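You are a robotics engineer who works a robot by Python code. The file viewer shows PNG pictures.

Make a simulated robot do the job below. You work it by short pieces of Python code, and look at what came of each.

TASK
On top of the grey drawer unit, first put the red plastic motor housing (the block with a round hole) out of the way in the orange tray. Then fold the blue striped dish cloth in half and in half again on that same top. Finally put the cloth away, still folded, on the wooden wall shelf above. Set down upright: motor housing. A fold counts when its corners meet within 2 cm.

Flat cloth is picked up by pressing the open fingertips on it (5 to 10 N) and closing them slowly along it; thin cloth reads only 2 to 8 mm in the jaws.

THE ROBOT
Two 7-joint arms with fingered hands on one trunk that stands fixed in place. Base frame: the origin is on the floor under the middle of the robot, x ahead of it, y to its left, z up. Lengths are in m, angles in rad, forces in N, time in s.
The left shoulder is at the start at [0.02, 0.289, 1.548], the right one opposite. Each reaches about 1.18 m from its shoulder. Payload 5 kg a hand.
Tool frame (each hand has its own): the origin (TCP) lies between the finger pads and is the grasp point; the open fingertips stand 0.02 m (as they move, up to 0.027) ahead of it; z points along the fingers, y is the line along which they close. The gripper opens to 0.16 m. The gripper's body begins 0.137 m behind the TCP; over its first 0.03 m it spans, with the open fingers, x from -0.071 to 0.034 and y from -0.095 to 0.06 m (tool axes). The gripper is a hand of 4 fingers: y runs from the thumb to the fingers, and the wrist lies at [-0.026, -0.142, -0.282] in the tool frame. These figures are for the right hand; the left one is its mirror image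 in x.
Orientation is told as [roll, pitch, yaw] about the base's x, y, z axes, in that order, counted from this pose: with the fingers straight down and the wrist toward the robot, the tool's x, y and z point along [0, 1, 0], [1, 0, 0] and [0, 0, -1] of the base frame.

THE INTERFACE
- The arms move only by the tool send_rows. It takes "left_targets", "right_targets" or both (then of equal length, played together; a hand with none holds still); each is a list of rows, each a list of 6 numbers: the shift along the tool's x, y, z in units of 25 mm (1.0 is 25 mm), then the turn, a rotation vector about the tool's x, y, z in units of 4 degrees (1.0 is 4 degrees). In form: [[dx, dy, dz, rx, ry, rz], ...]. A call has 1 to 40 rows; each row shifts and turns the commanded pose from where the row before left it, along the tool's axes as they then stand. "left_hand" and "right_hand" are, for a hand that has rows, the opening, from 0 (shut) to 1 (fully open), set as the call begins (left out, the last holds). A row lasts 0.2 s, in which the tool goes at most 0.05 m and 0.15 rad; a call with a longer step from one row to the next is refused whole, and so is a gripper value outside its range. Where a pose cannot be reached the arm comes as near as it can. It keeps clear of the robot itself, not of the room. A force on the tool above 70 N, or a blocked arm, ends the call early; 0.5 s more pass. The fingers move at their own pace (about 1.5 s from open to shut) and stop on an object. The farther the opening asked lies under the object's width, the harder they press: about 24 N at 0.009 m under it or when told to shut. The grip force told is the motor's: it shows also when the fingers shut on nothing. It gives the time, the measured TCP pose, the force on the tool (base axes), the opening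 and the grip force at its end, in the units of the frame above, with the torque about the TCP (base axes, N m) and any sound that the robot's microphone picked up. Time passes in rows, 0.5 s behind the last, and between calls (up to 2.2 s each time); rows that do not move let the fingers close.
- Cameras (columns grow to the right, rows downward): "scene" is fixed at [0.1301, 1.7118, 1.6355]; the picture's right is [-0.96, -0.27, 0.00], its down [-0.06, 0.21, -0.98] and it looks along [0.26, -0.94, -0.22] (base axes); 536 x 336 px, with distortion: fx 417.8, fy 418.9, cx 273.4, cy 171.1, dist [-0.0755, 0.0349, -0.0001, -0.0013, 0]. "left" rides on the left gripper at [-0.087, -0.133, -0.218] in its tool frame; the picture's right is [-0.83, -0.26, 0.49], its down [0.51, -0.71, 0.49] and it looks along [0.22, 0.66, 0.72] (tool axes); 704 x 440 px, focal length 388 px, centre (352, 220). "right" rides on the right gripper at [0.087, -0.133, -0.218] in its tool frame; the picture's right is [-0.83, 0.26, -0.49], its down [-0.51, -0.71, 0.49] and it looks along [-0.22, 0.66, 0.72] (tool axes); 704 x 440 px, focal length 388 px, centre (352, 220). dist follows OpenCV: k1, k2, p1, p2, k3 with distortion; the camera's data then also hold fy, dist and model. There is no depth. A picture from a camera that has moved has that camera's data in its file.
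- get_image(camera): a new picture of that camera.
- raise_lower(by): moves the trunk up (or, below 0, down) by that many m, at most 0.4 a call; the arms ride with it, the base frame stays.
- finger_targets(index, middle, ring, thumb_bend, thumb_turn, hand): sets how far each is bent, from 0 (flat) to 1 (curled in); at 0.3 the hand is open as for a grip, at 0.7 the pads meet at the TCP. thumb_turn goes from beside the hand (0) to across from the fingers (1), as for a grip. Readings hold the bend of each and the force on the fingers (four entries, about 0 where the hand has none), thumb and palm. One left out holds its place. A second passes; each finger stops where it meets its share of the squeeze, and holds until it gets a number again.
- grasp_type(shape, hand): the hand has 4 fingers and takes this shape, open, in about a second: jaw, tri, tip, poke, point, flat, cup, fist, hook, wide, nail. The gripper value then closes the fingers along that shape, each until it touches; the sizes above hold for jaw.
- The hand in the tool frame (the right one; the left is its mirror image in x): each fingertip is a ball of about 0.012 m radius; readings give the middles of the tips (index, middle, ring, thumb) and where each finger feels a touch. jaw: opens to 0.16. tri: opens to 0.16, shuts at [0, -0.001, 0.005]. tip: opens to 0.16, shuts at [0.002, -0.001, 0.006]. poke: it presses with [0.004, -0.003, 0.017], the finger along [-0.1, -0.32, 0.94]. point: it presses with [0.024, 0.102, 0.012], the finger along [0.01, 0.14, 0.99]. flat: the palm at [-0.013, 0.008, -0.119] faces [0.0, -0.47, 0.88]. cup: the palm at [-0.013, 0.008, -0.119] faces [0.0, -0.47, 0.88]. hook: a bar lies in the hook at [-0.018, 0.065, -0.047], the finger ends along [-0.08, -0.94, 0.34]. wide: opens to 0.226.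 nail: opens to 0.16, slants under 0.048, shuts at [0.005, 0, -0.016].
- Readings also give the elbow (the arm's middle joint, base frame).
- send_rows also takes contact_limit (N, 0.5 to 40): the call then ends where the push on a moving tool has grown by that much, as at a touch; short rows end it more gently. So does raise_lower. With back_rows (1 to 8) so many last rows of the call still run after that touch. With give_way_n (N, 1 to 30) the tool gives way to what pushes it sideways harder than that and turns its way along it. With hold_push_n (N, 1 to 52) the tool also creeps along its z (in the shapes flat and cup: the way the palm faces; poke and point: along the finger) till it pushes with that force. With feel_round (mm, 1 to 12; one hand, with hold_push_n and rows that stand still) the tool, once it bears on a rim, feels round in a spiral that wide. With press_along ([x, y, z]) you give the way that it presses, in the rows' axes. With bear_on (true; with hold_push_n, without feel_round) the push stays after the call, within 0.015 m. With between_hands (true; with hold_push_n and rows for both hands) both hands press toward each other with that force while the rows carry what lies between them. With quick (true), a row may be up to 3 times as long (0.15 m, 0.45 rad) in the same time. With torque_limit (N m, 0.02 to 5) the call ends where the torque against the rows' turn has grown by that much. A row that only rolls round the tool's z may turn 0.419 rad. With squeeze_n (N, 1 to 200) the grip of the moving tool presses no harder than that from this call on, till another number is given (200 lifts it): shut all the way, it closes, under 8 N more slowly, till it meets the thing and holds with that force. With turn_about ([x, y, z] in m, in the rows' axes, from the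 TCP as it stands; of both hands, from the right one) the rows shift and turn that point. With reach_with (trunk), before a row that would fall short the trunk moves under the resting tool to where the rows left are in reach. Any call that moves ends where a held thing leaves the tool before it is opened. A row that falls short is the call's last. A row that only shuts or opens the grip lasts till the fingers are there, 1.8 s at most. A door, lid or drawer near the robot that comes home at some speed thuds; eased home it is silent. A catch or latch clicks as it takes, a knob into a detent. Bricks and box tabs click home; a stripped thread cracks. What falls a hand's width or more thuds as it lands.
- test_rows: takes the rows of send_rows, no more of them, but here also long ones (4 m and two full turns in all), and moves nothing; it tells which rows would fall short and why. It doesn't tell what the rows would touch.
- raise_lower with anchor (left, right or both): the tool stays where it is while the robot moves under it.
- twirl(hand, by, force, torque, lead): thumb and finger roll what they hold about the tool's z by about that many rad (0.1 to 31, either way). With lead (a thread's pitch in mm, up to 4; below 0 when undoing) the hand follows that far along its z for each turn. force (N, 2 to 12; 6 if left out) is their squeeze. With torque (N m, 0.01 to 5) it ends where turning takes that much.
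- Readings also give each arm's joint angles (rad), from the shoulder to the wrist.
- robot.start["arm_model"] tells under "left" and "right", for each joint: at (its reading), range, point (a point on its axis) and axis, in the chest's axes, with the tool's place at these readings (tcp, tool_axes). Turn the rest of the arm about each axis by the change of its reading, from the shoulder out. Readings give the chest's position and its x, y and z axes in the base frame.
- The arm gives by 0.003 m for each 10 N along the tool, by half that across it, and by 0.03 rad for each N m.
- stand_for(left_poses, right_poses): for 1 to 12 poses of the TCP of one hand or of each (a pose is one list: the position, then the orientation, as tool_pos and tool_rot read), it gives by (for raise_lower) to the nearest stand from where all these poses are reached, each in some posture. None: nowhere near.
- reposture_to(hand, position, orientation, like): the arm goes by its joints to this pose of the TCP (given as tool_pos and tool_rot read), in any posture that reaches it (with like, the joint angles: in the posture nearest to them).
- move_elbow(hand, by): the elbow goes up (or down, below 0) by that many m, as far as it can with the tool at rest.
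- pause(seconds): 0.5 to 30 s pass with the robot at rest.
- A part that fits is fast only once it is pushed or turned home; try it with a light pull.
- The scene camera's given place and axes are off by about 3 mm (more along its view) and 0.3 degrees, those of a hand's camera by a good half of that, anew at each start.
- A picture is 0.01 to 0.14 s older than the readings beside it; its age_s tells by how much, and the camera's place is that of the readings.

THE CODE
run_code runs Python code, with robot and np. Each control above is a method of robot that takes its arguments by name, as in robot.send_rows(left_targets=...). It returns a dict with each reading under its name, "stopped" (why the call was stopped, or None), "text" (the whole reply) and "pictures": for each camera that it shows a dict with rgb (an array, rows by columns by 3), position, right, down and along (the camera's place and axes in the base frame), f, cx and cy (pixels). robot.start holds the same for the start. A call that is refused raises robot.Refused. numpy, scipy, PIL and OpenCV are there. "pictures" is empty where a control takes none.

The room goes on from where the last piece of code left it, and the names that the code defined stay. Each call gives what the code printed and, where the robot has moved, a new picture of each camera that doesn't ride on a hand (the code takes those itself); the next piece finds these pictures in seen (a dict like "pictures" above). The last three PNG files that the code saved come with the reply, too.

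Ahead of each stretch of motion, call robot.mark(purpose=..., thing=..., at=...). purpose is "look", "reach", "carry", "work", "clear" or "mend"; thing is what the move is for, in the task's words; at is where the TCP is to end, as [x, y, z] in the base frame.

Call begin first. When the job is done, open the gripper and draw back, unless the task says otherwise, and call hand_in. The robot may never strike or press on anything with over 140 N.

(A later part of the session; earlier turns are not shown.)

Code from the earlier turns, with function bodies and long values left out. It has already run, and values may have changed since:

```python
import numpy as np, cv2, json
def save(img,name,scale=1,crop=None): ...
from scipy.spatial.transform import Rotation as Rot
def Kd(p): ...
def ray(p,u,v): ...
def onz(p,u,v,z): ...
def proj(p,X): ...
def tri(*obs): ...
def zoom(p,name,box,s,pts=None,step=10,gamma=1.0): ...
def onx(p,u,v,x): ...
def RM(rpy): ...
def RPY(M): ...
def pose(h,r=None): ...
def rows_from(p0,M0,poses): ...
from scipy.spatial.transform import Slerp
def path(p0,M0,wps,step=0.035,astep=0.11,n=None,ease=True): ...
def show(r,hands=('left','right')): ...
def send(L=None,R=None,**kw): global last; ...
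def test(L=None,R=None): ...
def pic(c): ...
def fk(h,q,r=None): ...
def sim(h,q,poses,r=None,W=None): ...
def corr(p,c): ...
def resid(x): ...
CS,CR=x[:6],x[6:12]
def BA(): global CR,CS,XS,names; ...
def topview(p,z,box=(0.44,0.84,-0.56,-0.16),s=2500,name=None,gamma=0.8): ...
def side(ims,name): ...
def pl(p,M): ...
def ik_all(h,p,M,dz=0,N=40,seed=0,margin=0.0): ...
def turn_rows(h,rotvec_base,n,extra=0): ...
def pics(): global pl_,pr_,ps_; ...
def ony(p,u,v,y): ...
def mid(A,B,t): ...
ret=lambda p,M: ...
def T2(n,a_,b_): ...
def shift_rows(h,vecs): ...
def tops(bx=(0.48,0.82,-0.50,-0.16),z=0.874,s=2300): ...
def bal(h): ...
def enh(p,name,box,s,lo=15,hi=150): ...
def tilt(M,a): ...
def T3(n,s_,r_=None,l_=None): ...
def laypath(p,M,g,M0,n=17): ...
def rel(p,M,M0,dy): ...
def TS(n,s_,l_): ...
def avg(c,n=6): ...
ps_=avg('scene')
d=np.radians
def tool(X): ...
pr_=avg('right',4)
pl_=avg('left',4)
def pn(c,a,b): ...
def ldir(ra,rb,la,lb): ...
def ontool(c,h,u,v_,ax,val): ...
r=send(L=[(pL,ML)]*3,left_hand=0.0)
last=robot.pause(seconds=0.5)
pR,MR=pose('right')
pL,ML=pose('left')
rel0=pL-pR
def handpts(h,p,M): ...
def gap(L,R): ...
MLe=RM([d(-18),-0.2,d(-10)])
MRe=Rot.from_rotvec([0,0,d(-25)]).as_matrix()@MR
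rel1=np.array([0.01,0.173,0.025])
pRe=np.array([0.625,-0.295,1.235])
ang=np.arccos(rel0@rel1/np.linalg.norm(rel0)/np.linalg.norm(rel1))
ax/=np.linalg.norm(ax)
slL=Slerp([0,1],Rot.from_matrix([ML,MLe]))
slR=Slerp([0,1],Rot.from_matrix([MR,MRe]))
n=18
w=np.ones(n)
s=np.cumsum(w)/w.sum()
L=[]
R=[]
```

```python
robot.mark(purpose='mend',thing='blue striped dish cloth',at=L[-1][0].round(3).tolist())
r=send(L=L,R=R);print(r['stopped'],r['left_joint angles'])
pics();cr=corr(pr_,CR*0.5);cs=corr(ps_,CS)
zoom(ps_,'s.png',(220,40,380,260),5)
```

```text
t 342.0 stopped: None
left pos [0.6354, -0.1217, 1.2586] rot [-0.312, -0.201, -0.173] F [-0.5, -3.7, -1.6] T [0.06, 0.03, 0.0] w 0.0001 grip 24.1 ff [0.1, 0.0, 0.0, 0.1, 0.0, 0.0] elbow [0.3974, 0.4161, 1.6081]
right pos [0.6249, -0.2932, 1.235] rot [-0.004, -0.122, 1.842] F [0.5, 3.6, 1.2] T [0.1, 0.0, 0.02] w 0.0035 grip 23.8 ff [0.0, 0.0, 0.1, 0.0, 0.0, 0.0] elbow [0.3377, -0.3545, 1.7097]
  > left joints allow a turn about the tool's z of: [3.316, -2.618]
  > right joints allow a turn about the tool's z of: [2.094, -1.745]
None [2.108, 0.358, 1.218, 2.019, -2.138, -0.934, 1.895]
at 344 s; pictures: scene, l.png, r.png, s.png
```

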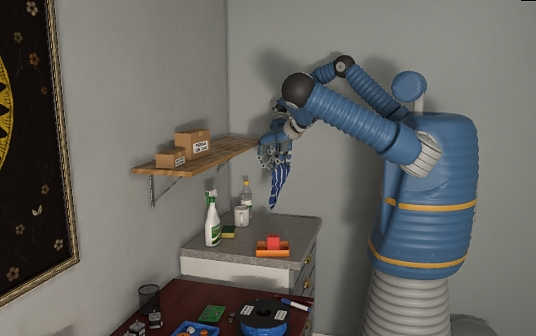

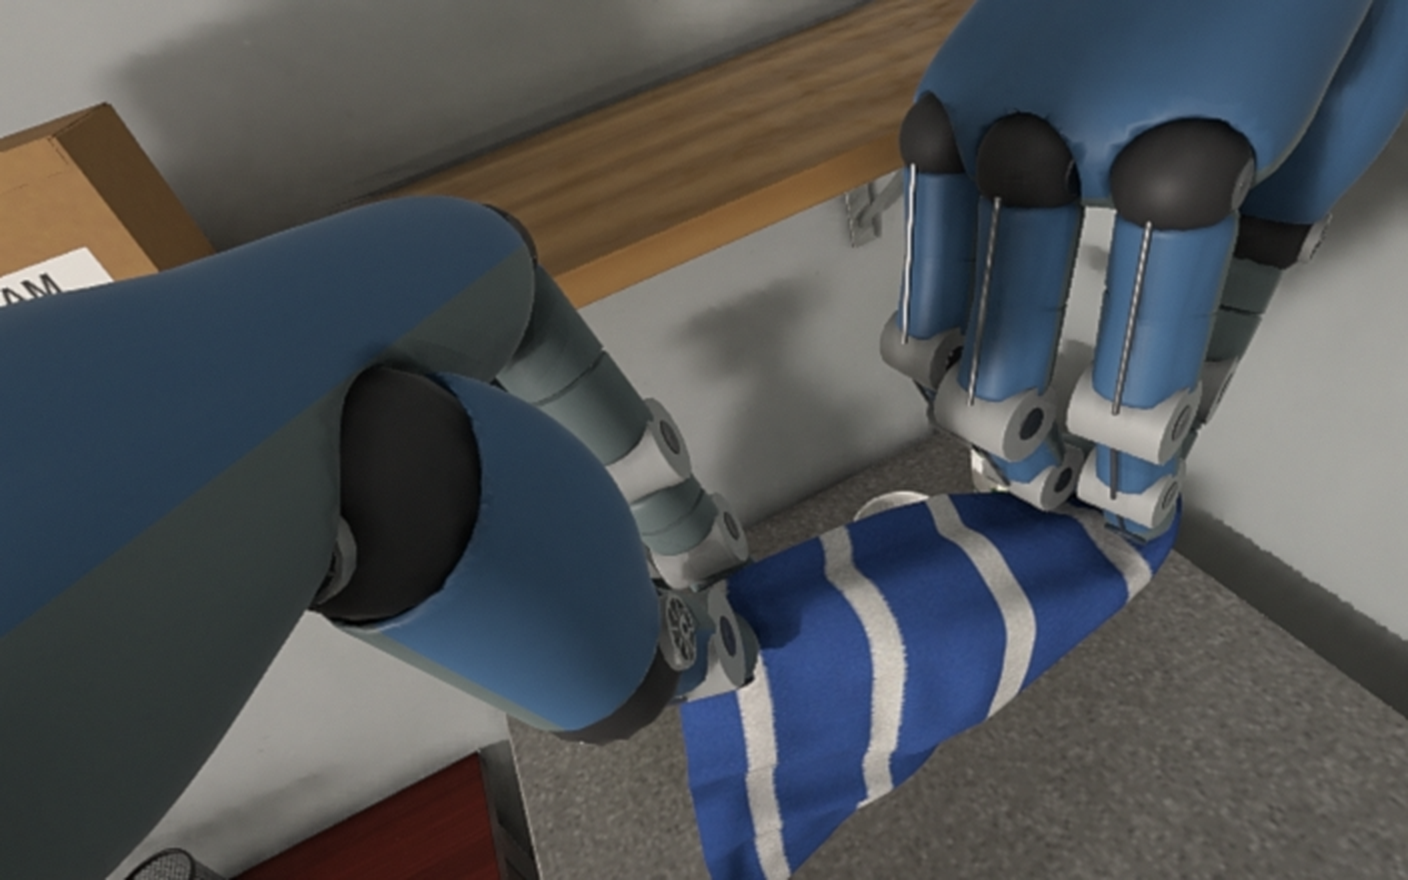

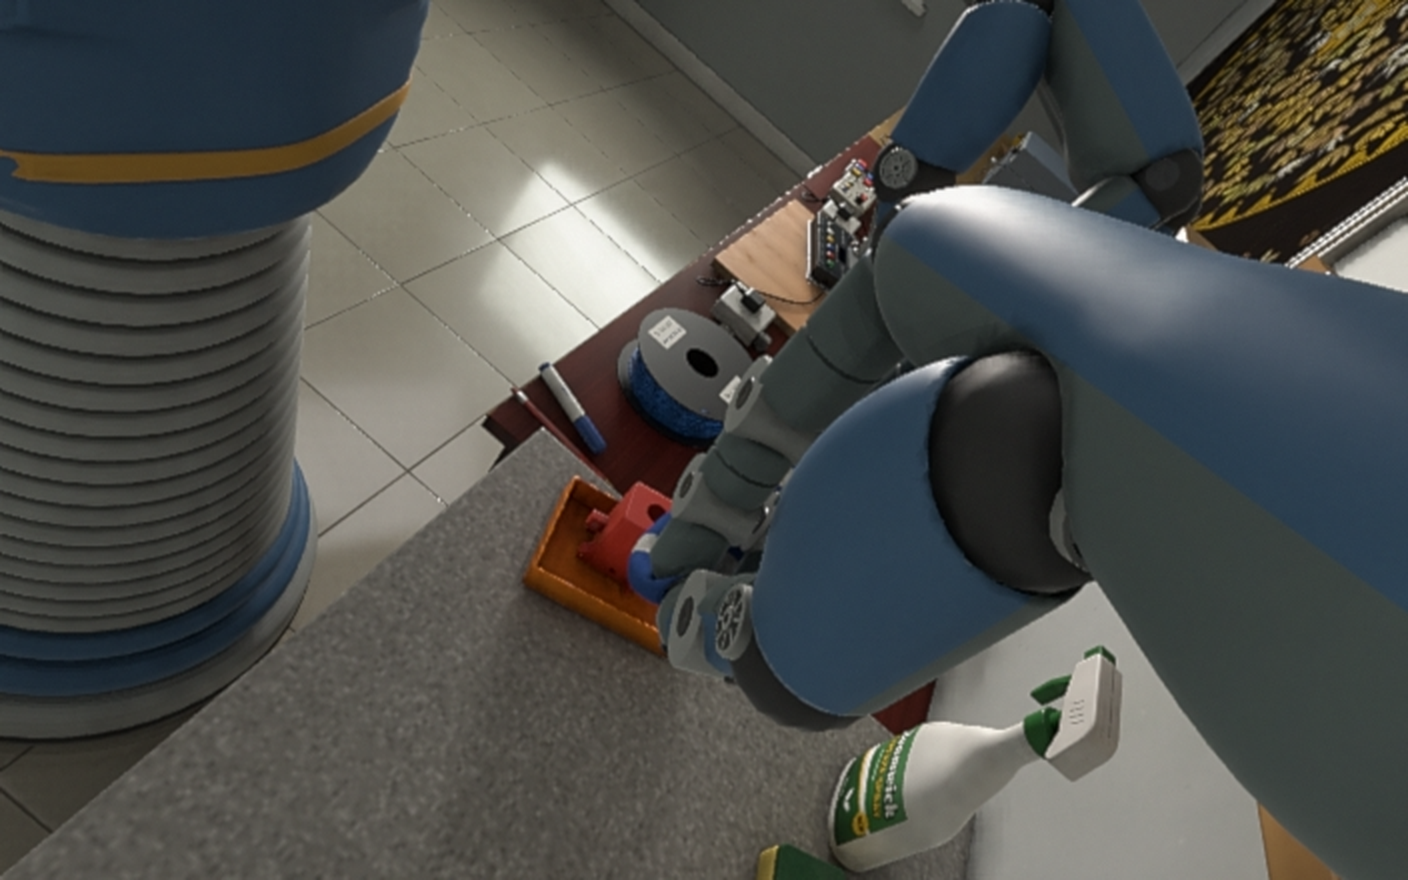

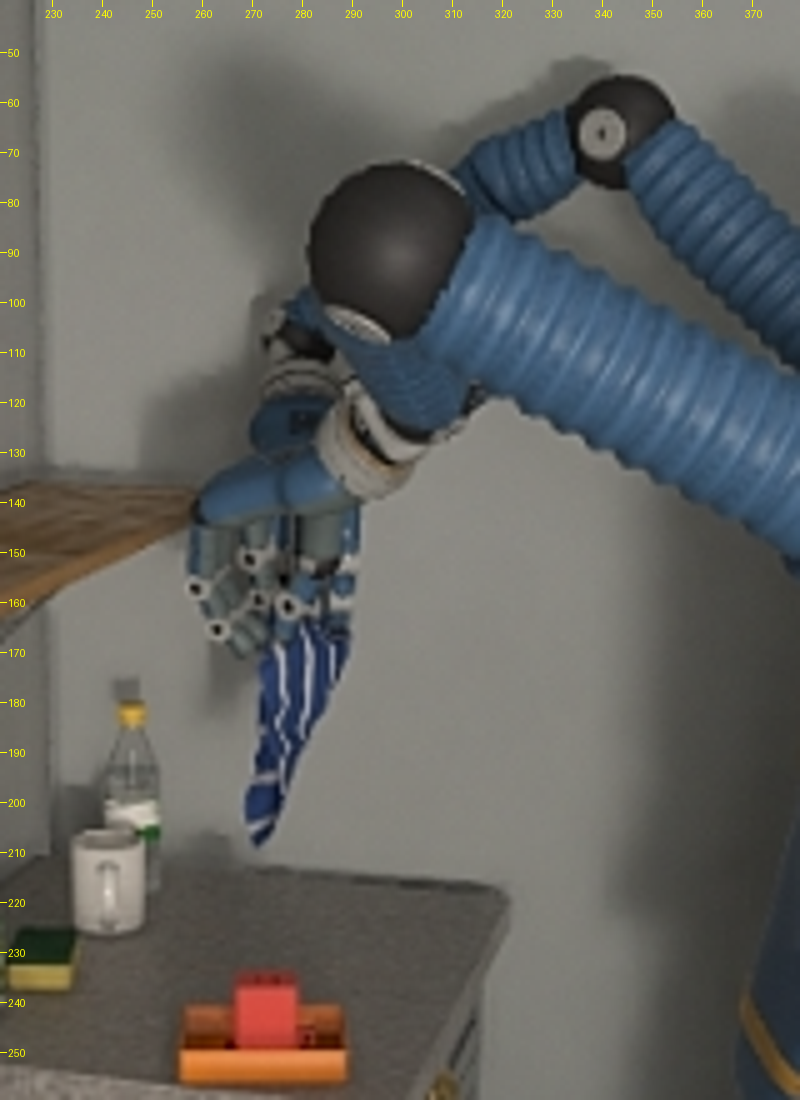

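```python
pR,MR=pose('right');pL,ML=pose('left')
MgR=RM([d(75),0,d(-22)])
sl=Slerp([0,1],Rot.from_matrix([MR,MgR]))
print(np.degrees(Rot.from_matrix(MR.T@MgR).magnitude()))
R=[(pR+np.array([0,0.006,-0.003]),MR),(pR+np.array([0,0.012,-0.008]),MR),(pR+np.array([0,0.012,-0.010]),MR),(pR+np.array([0,0.010,-0.008]),MR)]
R+=path(R[-1][0],MR,[((0.615,-0.32,1.235),sl(0.15).as_matrix()),((0.585,-0.31,1.17),sl(0.6).as_matrix()),((0.575,-0.275,1.10),MgR)],astep=0.125)
print(len(R));test(R=R)
o=sim('right',last['right_joint angles'],R)
for k in range(3,len(R),3):
    P=handpts('right',*R[k]);print(R[k][0].round(3),o[k][0].round(2),o[k][1].round(3),P.min(0).round(3),P.max(0).round(3))
print(o[-1][0].round(2),o[-1][1].round(3))
print(gap([(pL,ML)]*len(R),R))
```

```text
134.9810036043166
25
every row is in reach
right fingertips at the last pose, as now bent (base frame): [[0.591, -0.275, 1.109], [0.584, -0.283, 1.081], [0.578, -0.293, 1.054], [0.569, -0.273, 1.101]]
[ 0.625 -0.283  1.227] [ 2.38  0.12 -0.21  1.41 -2.43  1.45  0.78] [ 0.351 -0.35   1.697] [ 0.565 -0.5    1.223] [ 0.758 -0.198  1.503]
[ 0.618 -0.316  1.234] [ 2.35  0.23 -0.25  1.38 -2.36  1.52  0.9 ] [ 0.352 -0.399  1.682] [ 0.546 -0.565  1.219] [ 0.74  -0.254  1.492]
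[ 0.607 -0.319  1.228] [ 2.33  0.33 -0.28  1.46 -2.21  1.51  1.06] [ 0.347 -0.442  1.666] [ 0.512 -0.62   1.194] [ 0.723 -0.278  1.453]
[ 0.595 -0.316  1.203] [ 2.31  0.43 -0.3   1.59 -2.04  1.44  1.15] [ 0.34  -0.482  1.648] [ 0.474 -0.652  1.151] [ 0.718 -0.282  1.394]
[ 0.586 -0.311  1.174] [ 2.28  0.52 -0.3   1.75 -1.86  1.36  1.2 ] [ 0.331 -0.52   1.626] [ 0.436 -0.652  1.107] [ 0.7   -0.281  1.333]
[ 0.58  -0.302  1.148] [ 2.26  0.61 -0.28  1.92 -1.64  1.27  1.21] [ 0.32  -0.553  1.604] [ 0.386 -0.618  1.072] [ 0.676 -0.281  1.292]
[ 0.576 -0.287  1.12 ] [ 2.2   0.7  -0.22  2.1  -1.36  1.21  1.16] [ 0.312 -0.581  1.573] [ 0.334 -0.564  1.041] [ 0.64  -0.268  1.27 ]
[ 0.575 -0.275  1.1  ] [ 2.13  0.75 -0.13  2.21 -1.13  1.21  1.1 ] [ 0.313 -0.595  1.545] [ 0.295 -0.516  1.023] [ 0.623 -0.254  1.258]
[ 2.13  0.75 -0.13  2.21 -1.13  1.21  1.1 ] [ 0.313 -0.595  1.545]
[0.06, 0.053, 0.052, 0.054, 0.063, 0.084, 0.106, 0.117, 0.123, 0.13, 0.134, 0.134, 0.133, 0.134, 0.136, 0.138, 0.141, 0.145, 0.148, 0.153, 0.158, 0.163, 0.169, 0.169, 0.169]
at 346 s; pictures: scene
```

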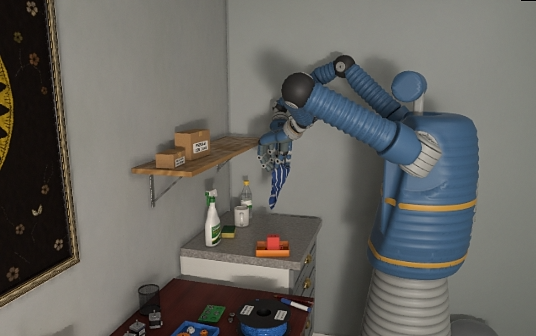

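```python
def rpath(pend,roll,yaw,pitch=0):
    R=[(pR+np.array([0,0.006,-0.003]),MR),(pR+np.array([0,0.012,-0.008]),MR),(pR+np.array([0,0.012,-0.010]),MR),(pR+np.array([0,0.010,-0.008]),MR)]
    R+=path(R[-1][0],MR,[((0.62,-0.305,1.235),RM([0,-0.122,d(75)])),((0.61,-0.27,1.20),RM([d(10),-0.1,d(10)])),((0.60,-0.21,1.15),RM([d(38),-0.05,d((yaw-5)/2)])),(pend,RM([d(roll),pitch,d(yaw)]))],astep=0.13)
    return R
for pend,roll,yaw in [((0.62,-0.15,1.13),70,-15),((0.62,-0.15,1.13),70,-35),((0.62,-0.10,1.13),70,-15),((0.62,-0.15,1.13),60,0),((0.68,-0.12,1.13),70,-15)]:
    R=rpath(pend,roll,yaw);o=sim('right',last['right_joint angles'],R)
    print(pend,roll,yaw,len(R),o[-1][0].round(2),o[-1][1].round(3),'min elbow y',min(e[1] for q,e in o).round(3),'hand min y',min(handpts('right',*a)[:,1].min() for a in R).round(3))
print(fk('right',last['right_joint angles'],None)[2].round(3))
```

```text
(0.62, -0.15, 1.13) 70 -15 28 [ 2.17  0.42  0.01  2.21 -0.9   1.15  1.14] [ 0.376 -0.469  1.604] min elbow y -0.469 hand min y -0.537
(0.62, -0.15, 1.13) 70 -35 29 [ 2.13  0.19  0.08  2.39 -0.33  1.48  1.1 ] [ 0.412 -0.368  1.604] min elbow y -0.368 hand min y -0.536
(0.62, -0.1, 1.13) 70 -15 28 [ 2.15  0.33  0.09  2.23 -0.77  1.18  1.1 ] [ 0.394 -0.43   1.603] min elbow y -0.43 hand min y -0.537
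(0.62, -0.15, 1.13) 60 0 26 [ 2.27  0.41 -0.02  2.08 -1.24  0.88  1.3 ] [ 0.354 -0.468  1.639] min elbow y -0.468 hand min y -0.537
(0.68, -0.12, 1.13) 70 -15 28 [ 2.14  0.35  0.09  2.08 -0.83  1.07  1.21] [ 0.394 -0.438  1.599] min elbow y -0.438 hand min y -0.537
[[ 0.02  -0.207  1.401]
 [ 0.02  -0.288  1.401]
 [ 0.108 -0.305  1.5  ]
 [ 0.339 -0.352  1.709]
 [ 0.463 -0.386  1.663]
 [ 0.685 -0.452  1.505]
 [ 0.676 -0.415  1.465]]
at 346 s; pictures: none, as the robot has not moved
```

```python
R=[(pR+np.array([0,0.006,-0.003]),MR),(pR+np.array([0,0.012,-0.008]),MR),(pR+np.array([0,0.012,-0.010]),MR),(pR+np.array([0,0.011,-0.008]),MR)]
R+=path(R[-1][0],MR,[((0.622,-0.285,1.232),RM([0,-0.122,d(72)])),((0.612,-0.26,1.20),RM([d(10),-0.1,d(10)])),((0.605,-0.205,1.155),RM([d(38),-0.05,d(-10)]))],astep=0.13)
nn=len(R)
L=[(pL,ML)]*4+path(pL,ML,[((0.645,-0.012,1.31),RM([d(-12),-0.2,d(-10)]))],n=13)
L+=[L[-1]]*(nn-len(L))
test(L=L,R=R)
print(nn,gap(L,R),min(handpts('right',*a)[:,1].min() for a in R).round(3))
o=sim('left',last['left_joint angles'],L);print(o[-1])
robot.mark(purpose='mend',thing='blue striped dish cloth',at=[0.605,-0.205,1.155])
r=send(L=L,R=R,right_hand=0.35);print(r['stopped'],r['right_joint angles'])
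pics();cr=corr(pr_,CR*0.5);cs=corr(ps_,CS)
zoom(ps_,'s.png',(220,40,380,260),5)
```

```text
every row is in reach
left fingertips at the last pose, as now bent (base frame): [[0.653, -0.026, 1.308], [0.655, 0.005, 1.303], [0.661, 0.033, 1.301], [0.635, -0.01, 1.304]]
right fingertips at the last pose, as now bent (base frame): [[0.621, -0.198, 1.157], [0.613, -0.222, 1.14], [0.608, -0.247, 1.126], [0.598, -0.204, 1.153]]
24 [0.06, 0.053, 0.052, 0.054, 0.059, 0.072, 0.081, 0.091, 0.103, 0.11, 0.114, 0.12, 0.128, 0.138, 0.149, 0.159, 0.167, 0.171, 0.178, 0.183, 0.187, 0.191, 0.187, 0.186] -0.516
(array([ 2.2354,  0.5301,  1.1722,  2.0465, -1.9516, -0.9233,  1.6257]), array([0.3447, 0.4891, 1.6377]))
t 352.3 stopped: None
left pos [0.6444, -0.0122, 1.3125] rot [-0.211, -0.195, -0.179] F [-0.2, 0.4, -0.7] T [0.01, 0.03, -0.02] w 0.0001 grip 24.0 ff [0.1, 0.0, 0.1, 0.0, 0.0, 0.0] elbow [0.3397, 0.495, 1.6421]
right pos [0.6054, -0.2078, 1.1546] rot [0.655, -0.047, -0.178] F [-0.2, 0.0, 0.2] T [-0.01, 0.0, 0.0] w 0.0555 grip 0.1 ff [0.1, 0.0, 0.0, 0.0, 0.0, 0.0] elbow [0.2916, -0.3327, 1.7558]
  > left joints allow a turn about the tool's z of: [0.698, -2.967]
  > right joints allow a turn about the tool's z of: [3.84, -5.934]
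None [2.56, 0.086, -0.187, 2.335, -0.827, 0.785, 1.096]
at 354 s; pictures: scene, l.png, r.png, s.png
```

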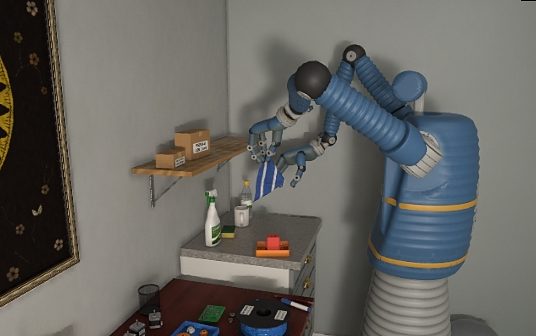

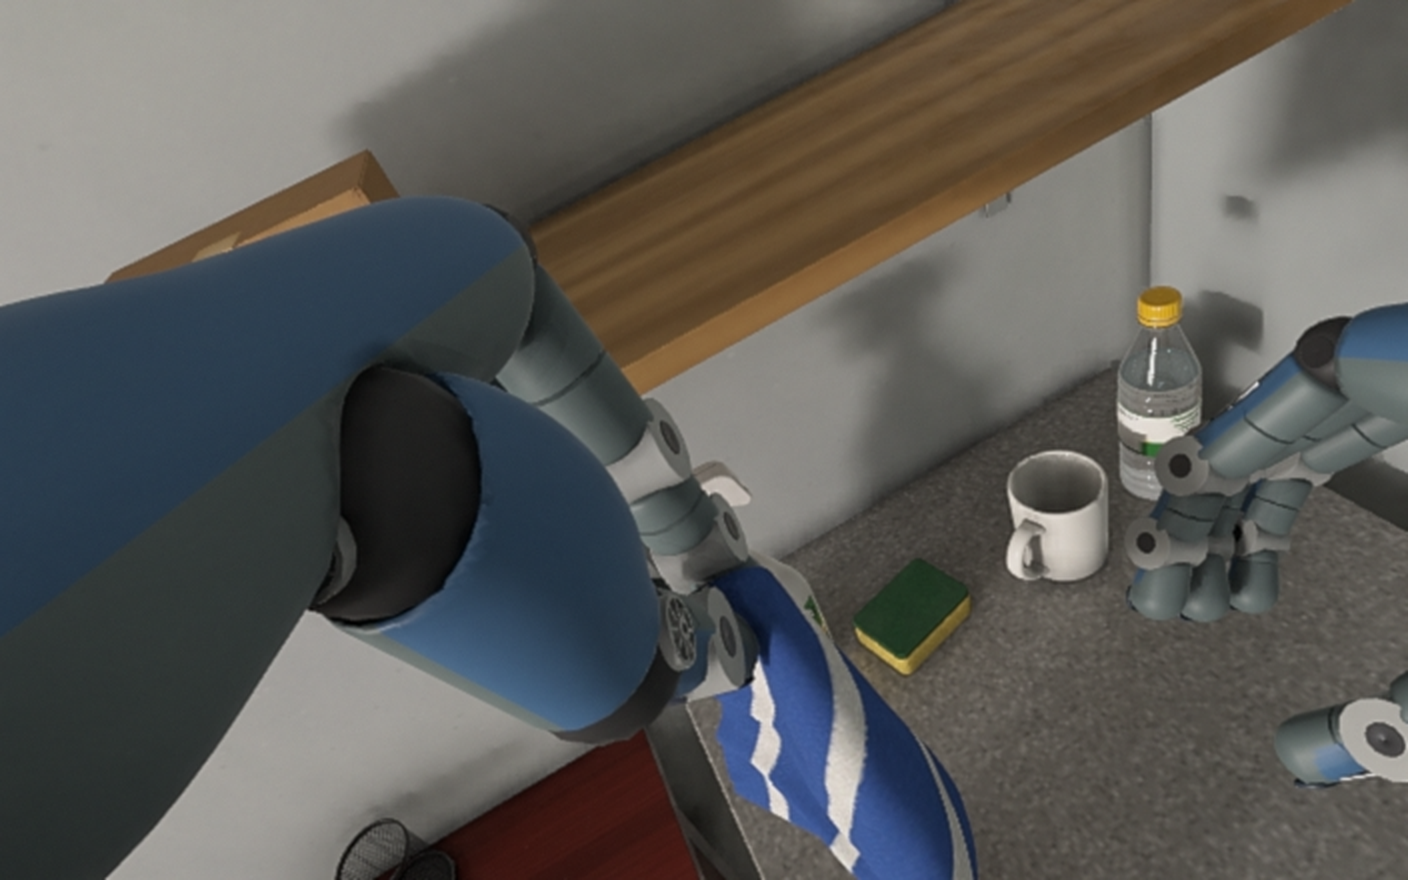

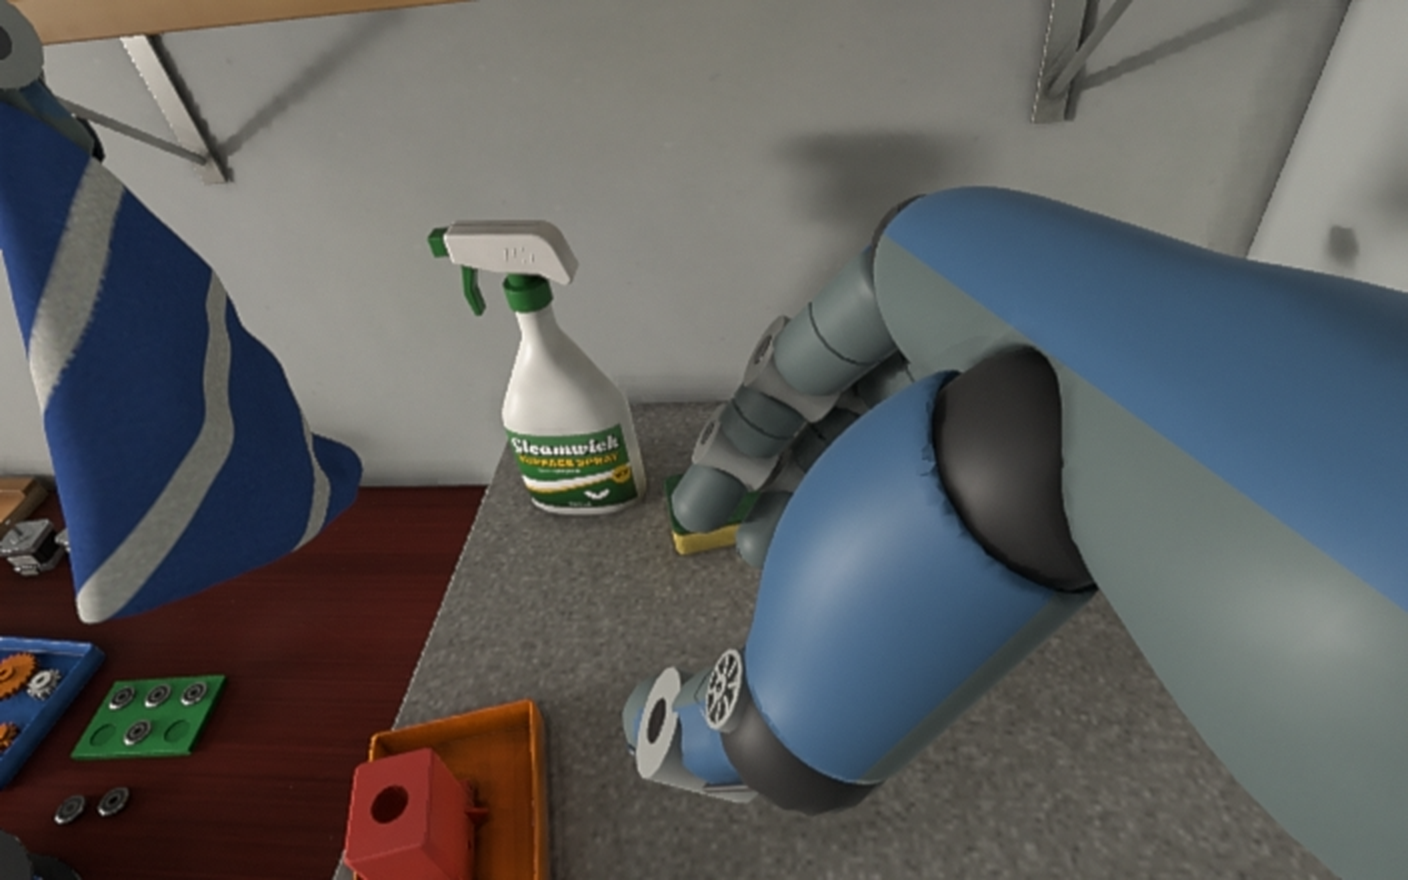

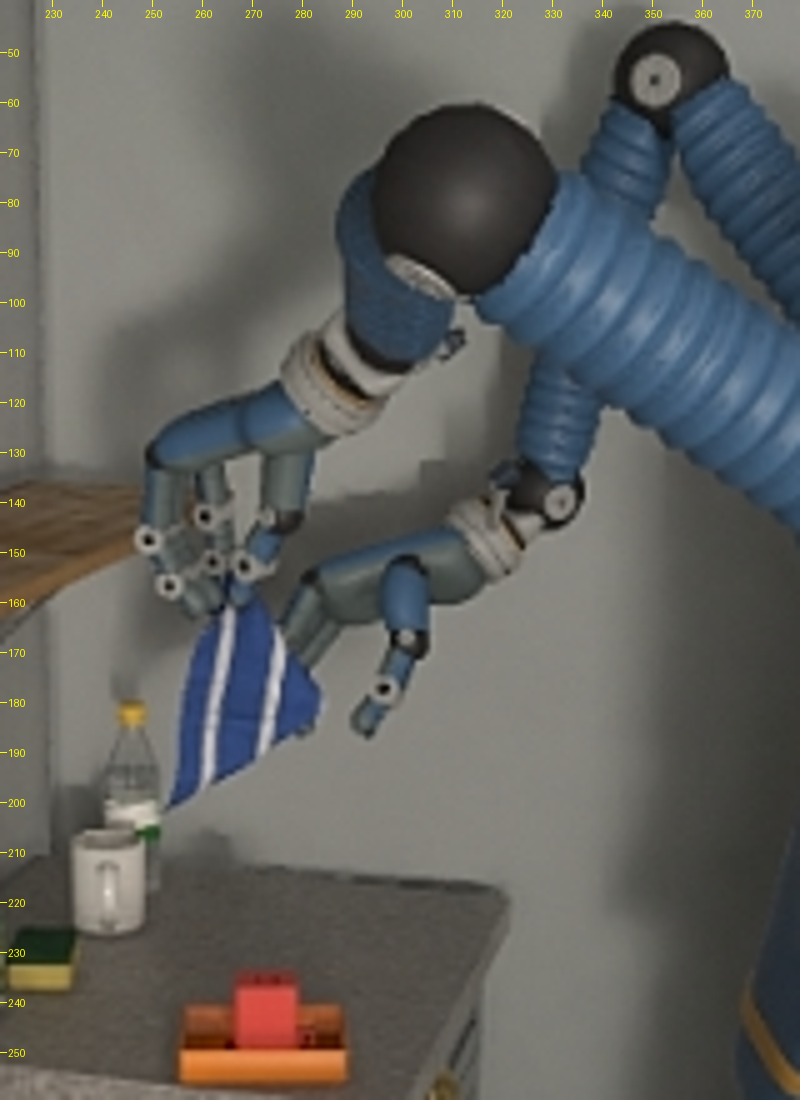

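```python
sa=avg('scene',8)
zoom(sa,'s.png',(240,135,300,210),13,step=5,gamma=0.7)
pics();cr=corr(pr_,CR*0.5);cs=corr(ps_,CS)
zoom(pl_,'a.png',(300,250,520,440),5,gamma=0.6)
zoom(pr_,'b.png',(0,0,220,330),3,gamma=0.6)
zoom(sa,'s.png',(240,135,300,210),13,step=5,gamma=0.7)
print(last['left_fingertips'])
```

```text
[[-0.0107, 0.0087, 0.0073], [0.0208, 0.0048, 0.0051], [0.0478, 0.0055, 0.0006], [0.0009, -0.0117, 0.0054]]
at 362 s; pictures: a.png, b.png, s.png
```

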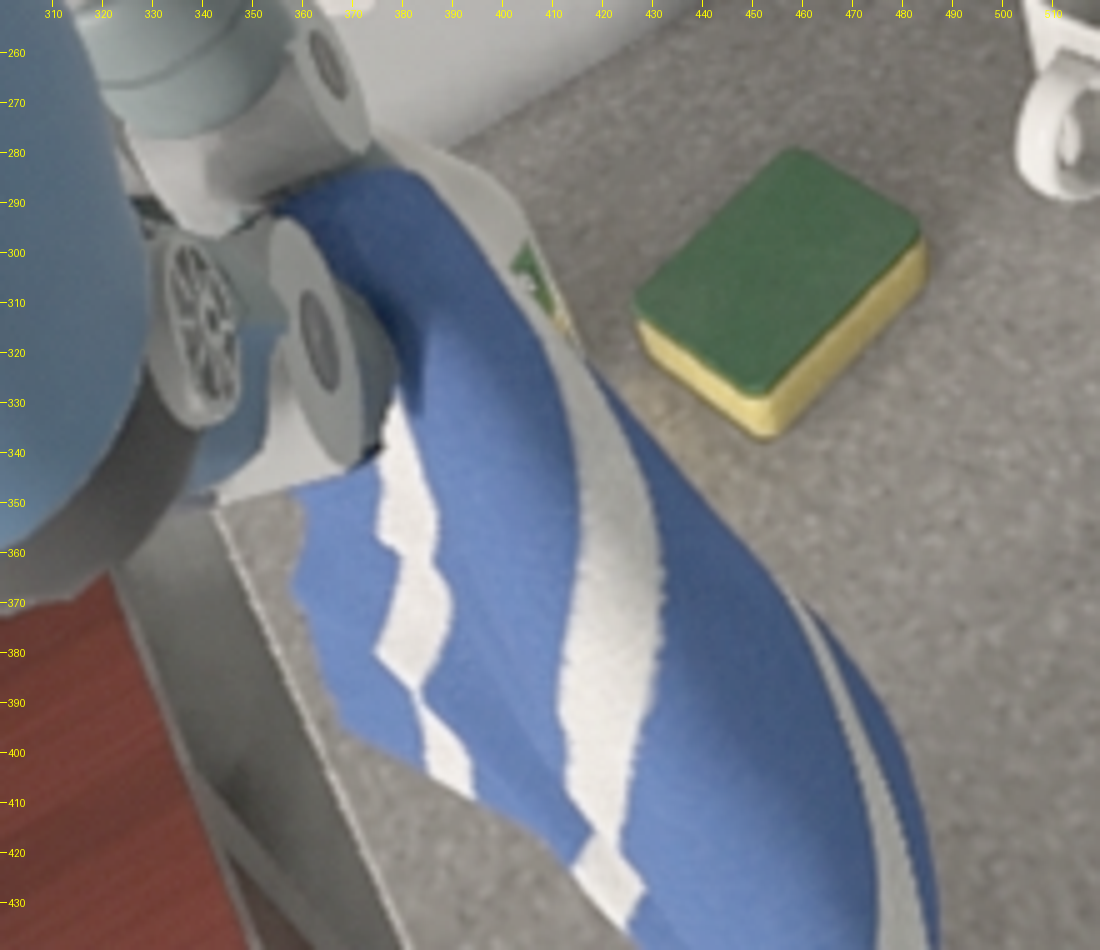

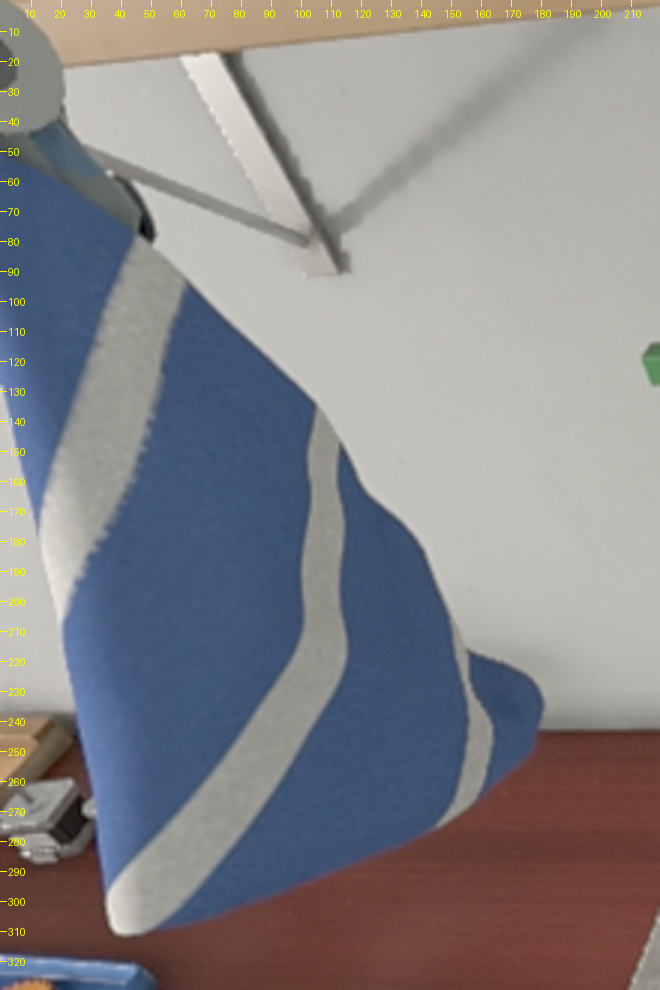

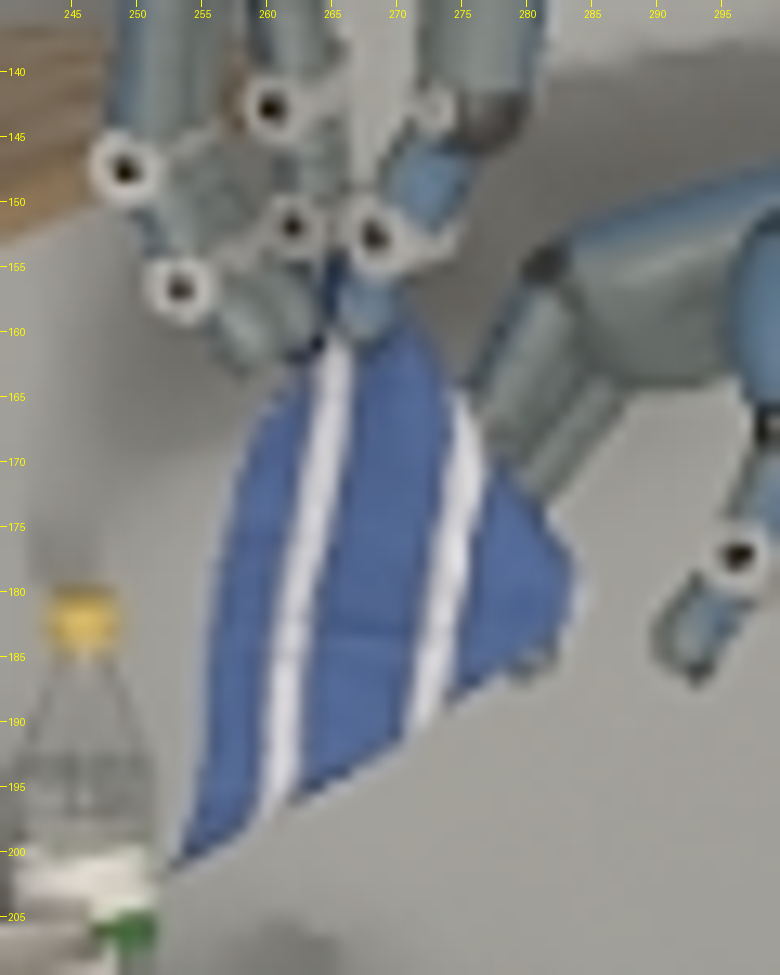

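```python
pL,ML=pose('left');pR,MR=pose('right')
def ondist(c,u,v_,P,dist):
    o,r_=ray(c,u,v_);b=(P-o)@r_;q=dist**2-(np.linalg.norm(P-o)**2-b*b)
    if q<0: return ('miss',(o+r_*b).round(3),round(float(np.sqrt(np.linalg.norm(P-o)**2-b*b)),3))
    return (o+r_*(b-np.sqrt(q))).round(3),(o+r_*(b+np.sqrt(q))).round(3)
for nme,uv,dd in [('s2 edge',(55,86),0.053),('s3 edge',(108,140),0.10),('s4 edge',(153,215),0.147),('end',(180,235),0.18),('s4 fold',(148,273),0.15),('s3 fold',(40,305),0.15)]:
    print(nme,ondist(cr,*uv,pL,dd))
print('C4',ondist(cs,252.5,201.5,pL,0.215))
print('fold',ondist(cs,283.5,180,pL,0.14))
print(cr['position'],pl_['position'])
for q in [(0.70,0.08,1.125),(0.70,-0.08,1.15),(0.72,-0.04,1.12)]: print(q,proj(pl_,q).round(0),proj(cr,q).round(0),proj(cs,q).round(0))
```

```text
s2 edge (array([ 0.633, -0.063,  1.305]), array([ 0.689, -0.008,  1.284]))
s3 edge (array([ 0.605, -0.101,  1.287]), array([ 0.704, -0.008,  1.232]))
s4 edge (array([ 0.571, -0.131,  1.267]), array([ 0.68 , -0.029,  1.171]))
end (array([ 0.548, -0.16 ,  1.277]), array([ 0.687, -0.037,  1.139]))
s4 fold (array([ 0.569, -0.111,  1.229]), array([ 0.614, -0.06 ,  1.173]))
s3 fold (array([ 0.532, -0.092,  1.252]), array([0.584, 0.005, 1.176]))
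C4 (array([0.66 , 0.119, 1.143]), array([ 0.701, -0.003,  1.105]))
fold (array([0.548, 0.037, 1.223]), array([ 0.571, -0.054,  1.201]))
[ 0.4496 -0.2458  1.3744] [ 0.4663 -0.0208  1.5124]
(0.7, 0.08, 1.125) [[317. 416.]] [[ 84. 238.]] [[247. 202.]]
(0.7, -0.08, 1.15) [[440. 326.]] [[224. 216.]] [[258. 188.]]
(0.72, -0.04, 1.12) [[406. 346.]] [[203. 225.]] [[251. 196.]]
at 362 s; pictures: none, as the robot has not moved
```

```python
for dy in (-40,-55,-70,-85):
  for pe in [(0.644,-0.012,1.3125),(0.62,0.0,1.30)]:
    Me=Rot.from_rotvec([0,0,d(dy)]).as_matrix()@ML
    L=path(pL,ML,[(pe,Me)],n=14)
    o=sim('left',last['left_joint angles'],L);print(dy,pe,o[-1][0].round(2),o[-1][1].round(3))
    test(L=L)
for pend,roll,yaw in [((0.68,-0.16,1.15),70,25),((0.66,-0.15,1.15),70,10),((0.70,-0.14,1.15),70,40)]:
    R=path(pR,MR,[(pend,RM([d(roll),0,d(yaw)]))]);o=sim('right',last['right_joint angles'],R)
    print(pend,roll,yaw,len(R),o[-1][0].round(2),o[-1][1].round(3),'hand',handpts('right',*R[-1]).min(0).round(3),handpts('right',*R[-1]).max(0).round(3))
```

```text
-40 (0.644, -0.012, 1.3125) [ 1.99  0.66  1.35  1.78 -1.21 -0.69  0.24] [0.363 0.538 1.547]
every row is in reach
left fingertips at the last pose, as now bent (base frame): [[0.642, -0.028, 1.308], [0.664, -0.005, 1.303], [0.686, 0.012, 1.302], [0.639, -0.004, 1.304]]
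-40 (0.62, 0.0, 1.3) [ 2.02  0.71  1.31  1.87 -1.25 -0.65  0.29] [0.348 0.556 1.549]
every row is in reach
left fingertips at the last pose, as now bent (base frame): [[0.618, -0.016, 1.295], [0.64, 0.007, 1.291], [0.662, 0.025, 1.289], [0.614, 0.008, 1.291]]
-55 (0.644, -0.012, 1.3125) [ 1.85  0.62  1.51  1.61 -0.97 -0.87 -0.22] [0.388 0.523 1.504]
every row is in reach
left fingertips at the last pose, as now bent (base frame): [[0.639, -0.026, 1.308], [0.665, -0.01, 1.303], [0.691, 0.001, 1.302], [0.641, -0.002, 1.304]]
-55 (0.62, 0.0, 1.3) [ 1.86  0.67  1.48  1.7  -0.99 -0.83 -0.19] [0.374 0.544 1.504]
every row is in reach
left fingertips at the last pose, as now bent (base frame): [[0.614, -0.014, 1.295], [0.641, 0.002, 1.291], [0.667, 0.013, 1.289], [0.617, 0.01, 1.291]]
-70 (0.644, -0.012, 1.3125) [ 1.76  0.53  1.61  1.41 -0.82 -1.1  -0.56] [0.414 0.487 1.48 ]
every row is in reach
left fingertips at the last pose, as now bent (base frame): [[0.635, -0.024, 1.308], [0.665, -0.016, 1.303], [0.693, -0.011, 1.302], [0.644, -0.002, 1.304]]
-70 (0.62, 0.0, 1.3) [ 1.77  0.59  1.58  1.51 -0.83 -1.05 -0.54] [0.401 0.512 1.477]
every row is in reach
left fingertips at the last pose, as now bent (base frame): [[0.611, -0.012, 1.295], [0.641, -0.003, 1.291], [0.669, 0.001, 1.289], [0.619, 0.011, 1.291]]
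-85 (0.644, -0.012, 1.3125) [ 1.73  0.4   1.66  1.18 -0.73 -1.35 -0.83] [0.437 0.435 1.469]
every row is in reach
left fingertips at the last pose, as now bent (base frame): [[0.632, -0.021, 1.308], [0.663, -0.021, 1.303], [0.692, -0.023, 1.302], [0.647, -0.001, 1.304]]
-85 (0.62, 0.0, 1.3) [ 1.72  0.47  1.64  1.31 -0.73 -1.3  -0.81] [0.427 0.465 1.464]
every row is in reach
left fingertips at the last pose, as now bent (base frame): [[0.608, -0.009, 1.295], [0.639, -0.008, 1.291], [0.667, -0.011, 1.289], [0.622, 0.011, 1.291]]
(0.68, -0.16, 1.15) 70 25 10 [ 2.01  0.38  0.05  1.42 -1.91  1.22  1.97] [ 0.41  -0.451  1.546] hand [ 0.618 -0.508  1.075] [ 0.802 -0.135  1.323]
(0.66, -0.15, 1.15) 70 10 9 [ 2.13  0.44  0.03  1.77 -1.62  1.02  1.69] [ 0.378 -0.477  1.589] hand [ 0.528 -0.477  1.075] [ 0.75  -0.132  1.323]
(0.7, -0.14, 1.15) 70 40 12 [ 1.83  0.27  0.09  1.02 -2.06  1.47  2.17] [ 0.444 -0.403  1.479] hand [ 0.668 -0.485  1.075] [ 0.848 -0.11   1.323]
at 368 s; pictures: scene
```

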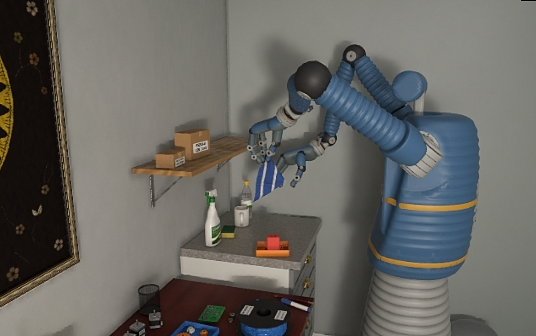

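```python
Me=Rot.from_rotvec([0,0,d(-85)]).as_matrix()@ML
n=18
L=path(pL,ML,[((0.625,0.0,1.305),Me)],n=n)
R=path(pR,MR,[((0.635,-0.185,1.14),RM([d(68),0,d(-3)]))],n=n)
test(L=L,R=R);print(gap(L,R))
o=sim('right',last['right_joint angles'],R);print(o[-1],handpts('right',*R[-1]).min(0),handpts('left',*L[-1]).max(0))
robot.mark(purpose='mend',thing='blue striped dish cloth',at=[0.635,-0.185,1.14])
r=send(L=L,R=R);print(r['stopped'],r['right_joint angles'])
pics();cr=corr(pr_,CR*0.5);cs=corr(ps_,CS)
zoom(ps_,'s.png',(220,100,340,230),7)
```

```text
every row is in reach
left fingertips at the last pose, as now bent (base frame): [[0.613, -0.009, 1.3], [0.644, -0.008, 1.296], [0.672, -0.011, 1.294], [0.627, 0.011, 1.296]]
right fingertips at the last pose, as now bent (base frame): [[0.675, -0.176, 1.148], [0.675, -0.188, 1.12], [0.674, -0.205, 1.096], [0.593, -0.179, 1.139]]
[0.19, 0.191, 0.192, 0.191, 0.19, 0.19, 0.19, 0.189, 0.189, 0.189, 0.19, 0.191, 0.192, 0.195, 0.194, 0.188, 0.183, 0.181]
(array([ 2.22  ,  0.4796, -0.0577,  2.0107, -1.3132,  1.0026,  1.4135]), array([ 0.3543, -0.4947,  1.6137])) [ 0.4396 -0.4782  1.0658] [0.7843 0.2301 1.5718]
t 374.7 stopped: None
left pos [0.6266, -0.0005, 1.3042] rot [-0.213, -0.193, -1.66] F [0.1, -0.5, -0.2] T [0.02, 0.0, -0.01] w 0.0001 grip 24.1 ff [0.0, 0.0, 0.0, 0.0, 0.1, 0.0] elbow [0.4248, 0.4688, 1.468]
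right pos [0.6347, -0.1852, 1.1406] rot [1.191, 0.002, -0.051] F [0.1, -0.2, -1.5] T [0.01, 0.02, 0.0] w 0.0555 grip 0.1 ff [0.0, 0.0, 0.0, 0.0, 0.0, 0.0] elbow [0.3522, -0.4954, 1.6194]
  > left joints allow a turn about the tool's z of: [0.873, -3.665]
  > right joints allow a turn about the tool's z of: [1.047, -5.585]
None [2.238, 0.485, -0.065, 2.049, -1.302, 1.009, 1.381]
at 376 s; pictures: scene, l.png, r.png, s.png
```

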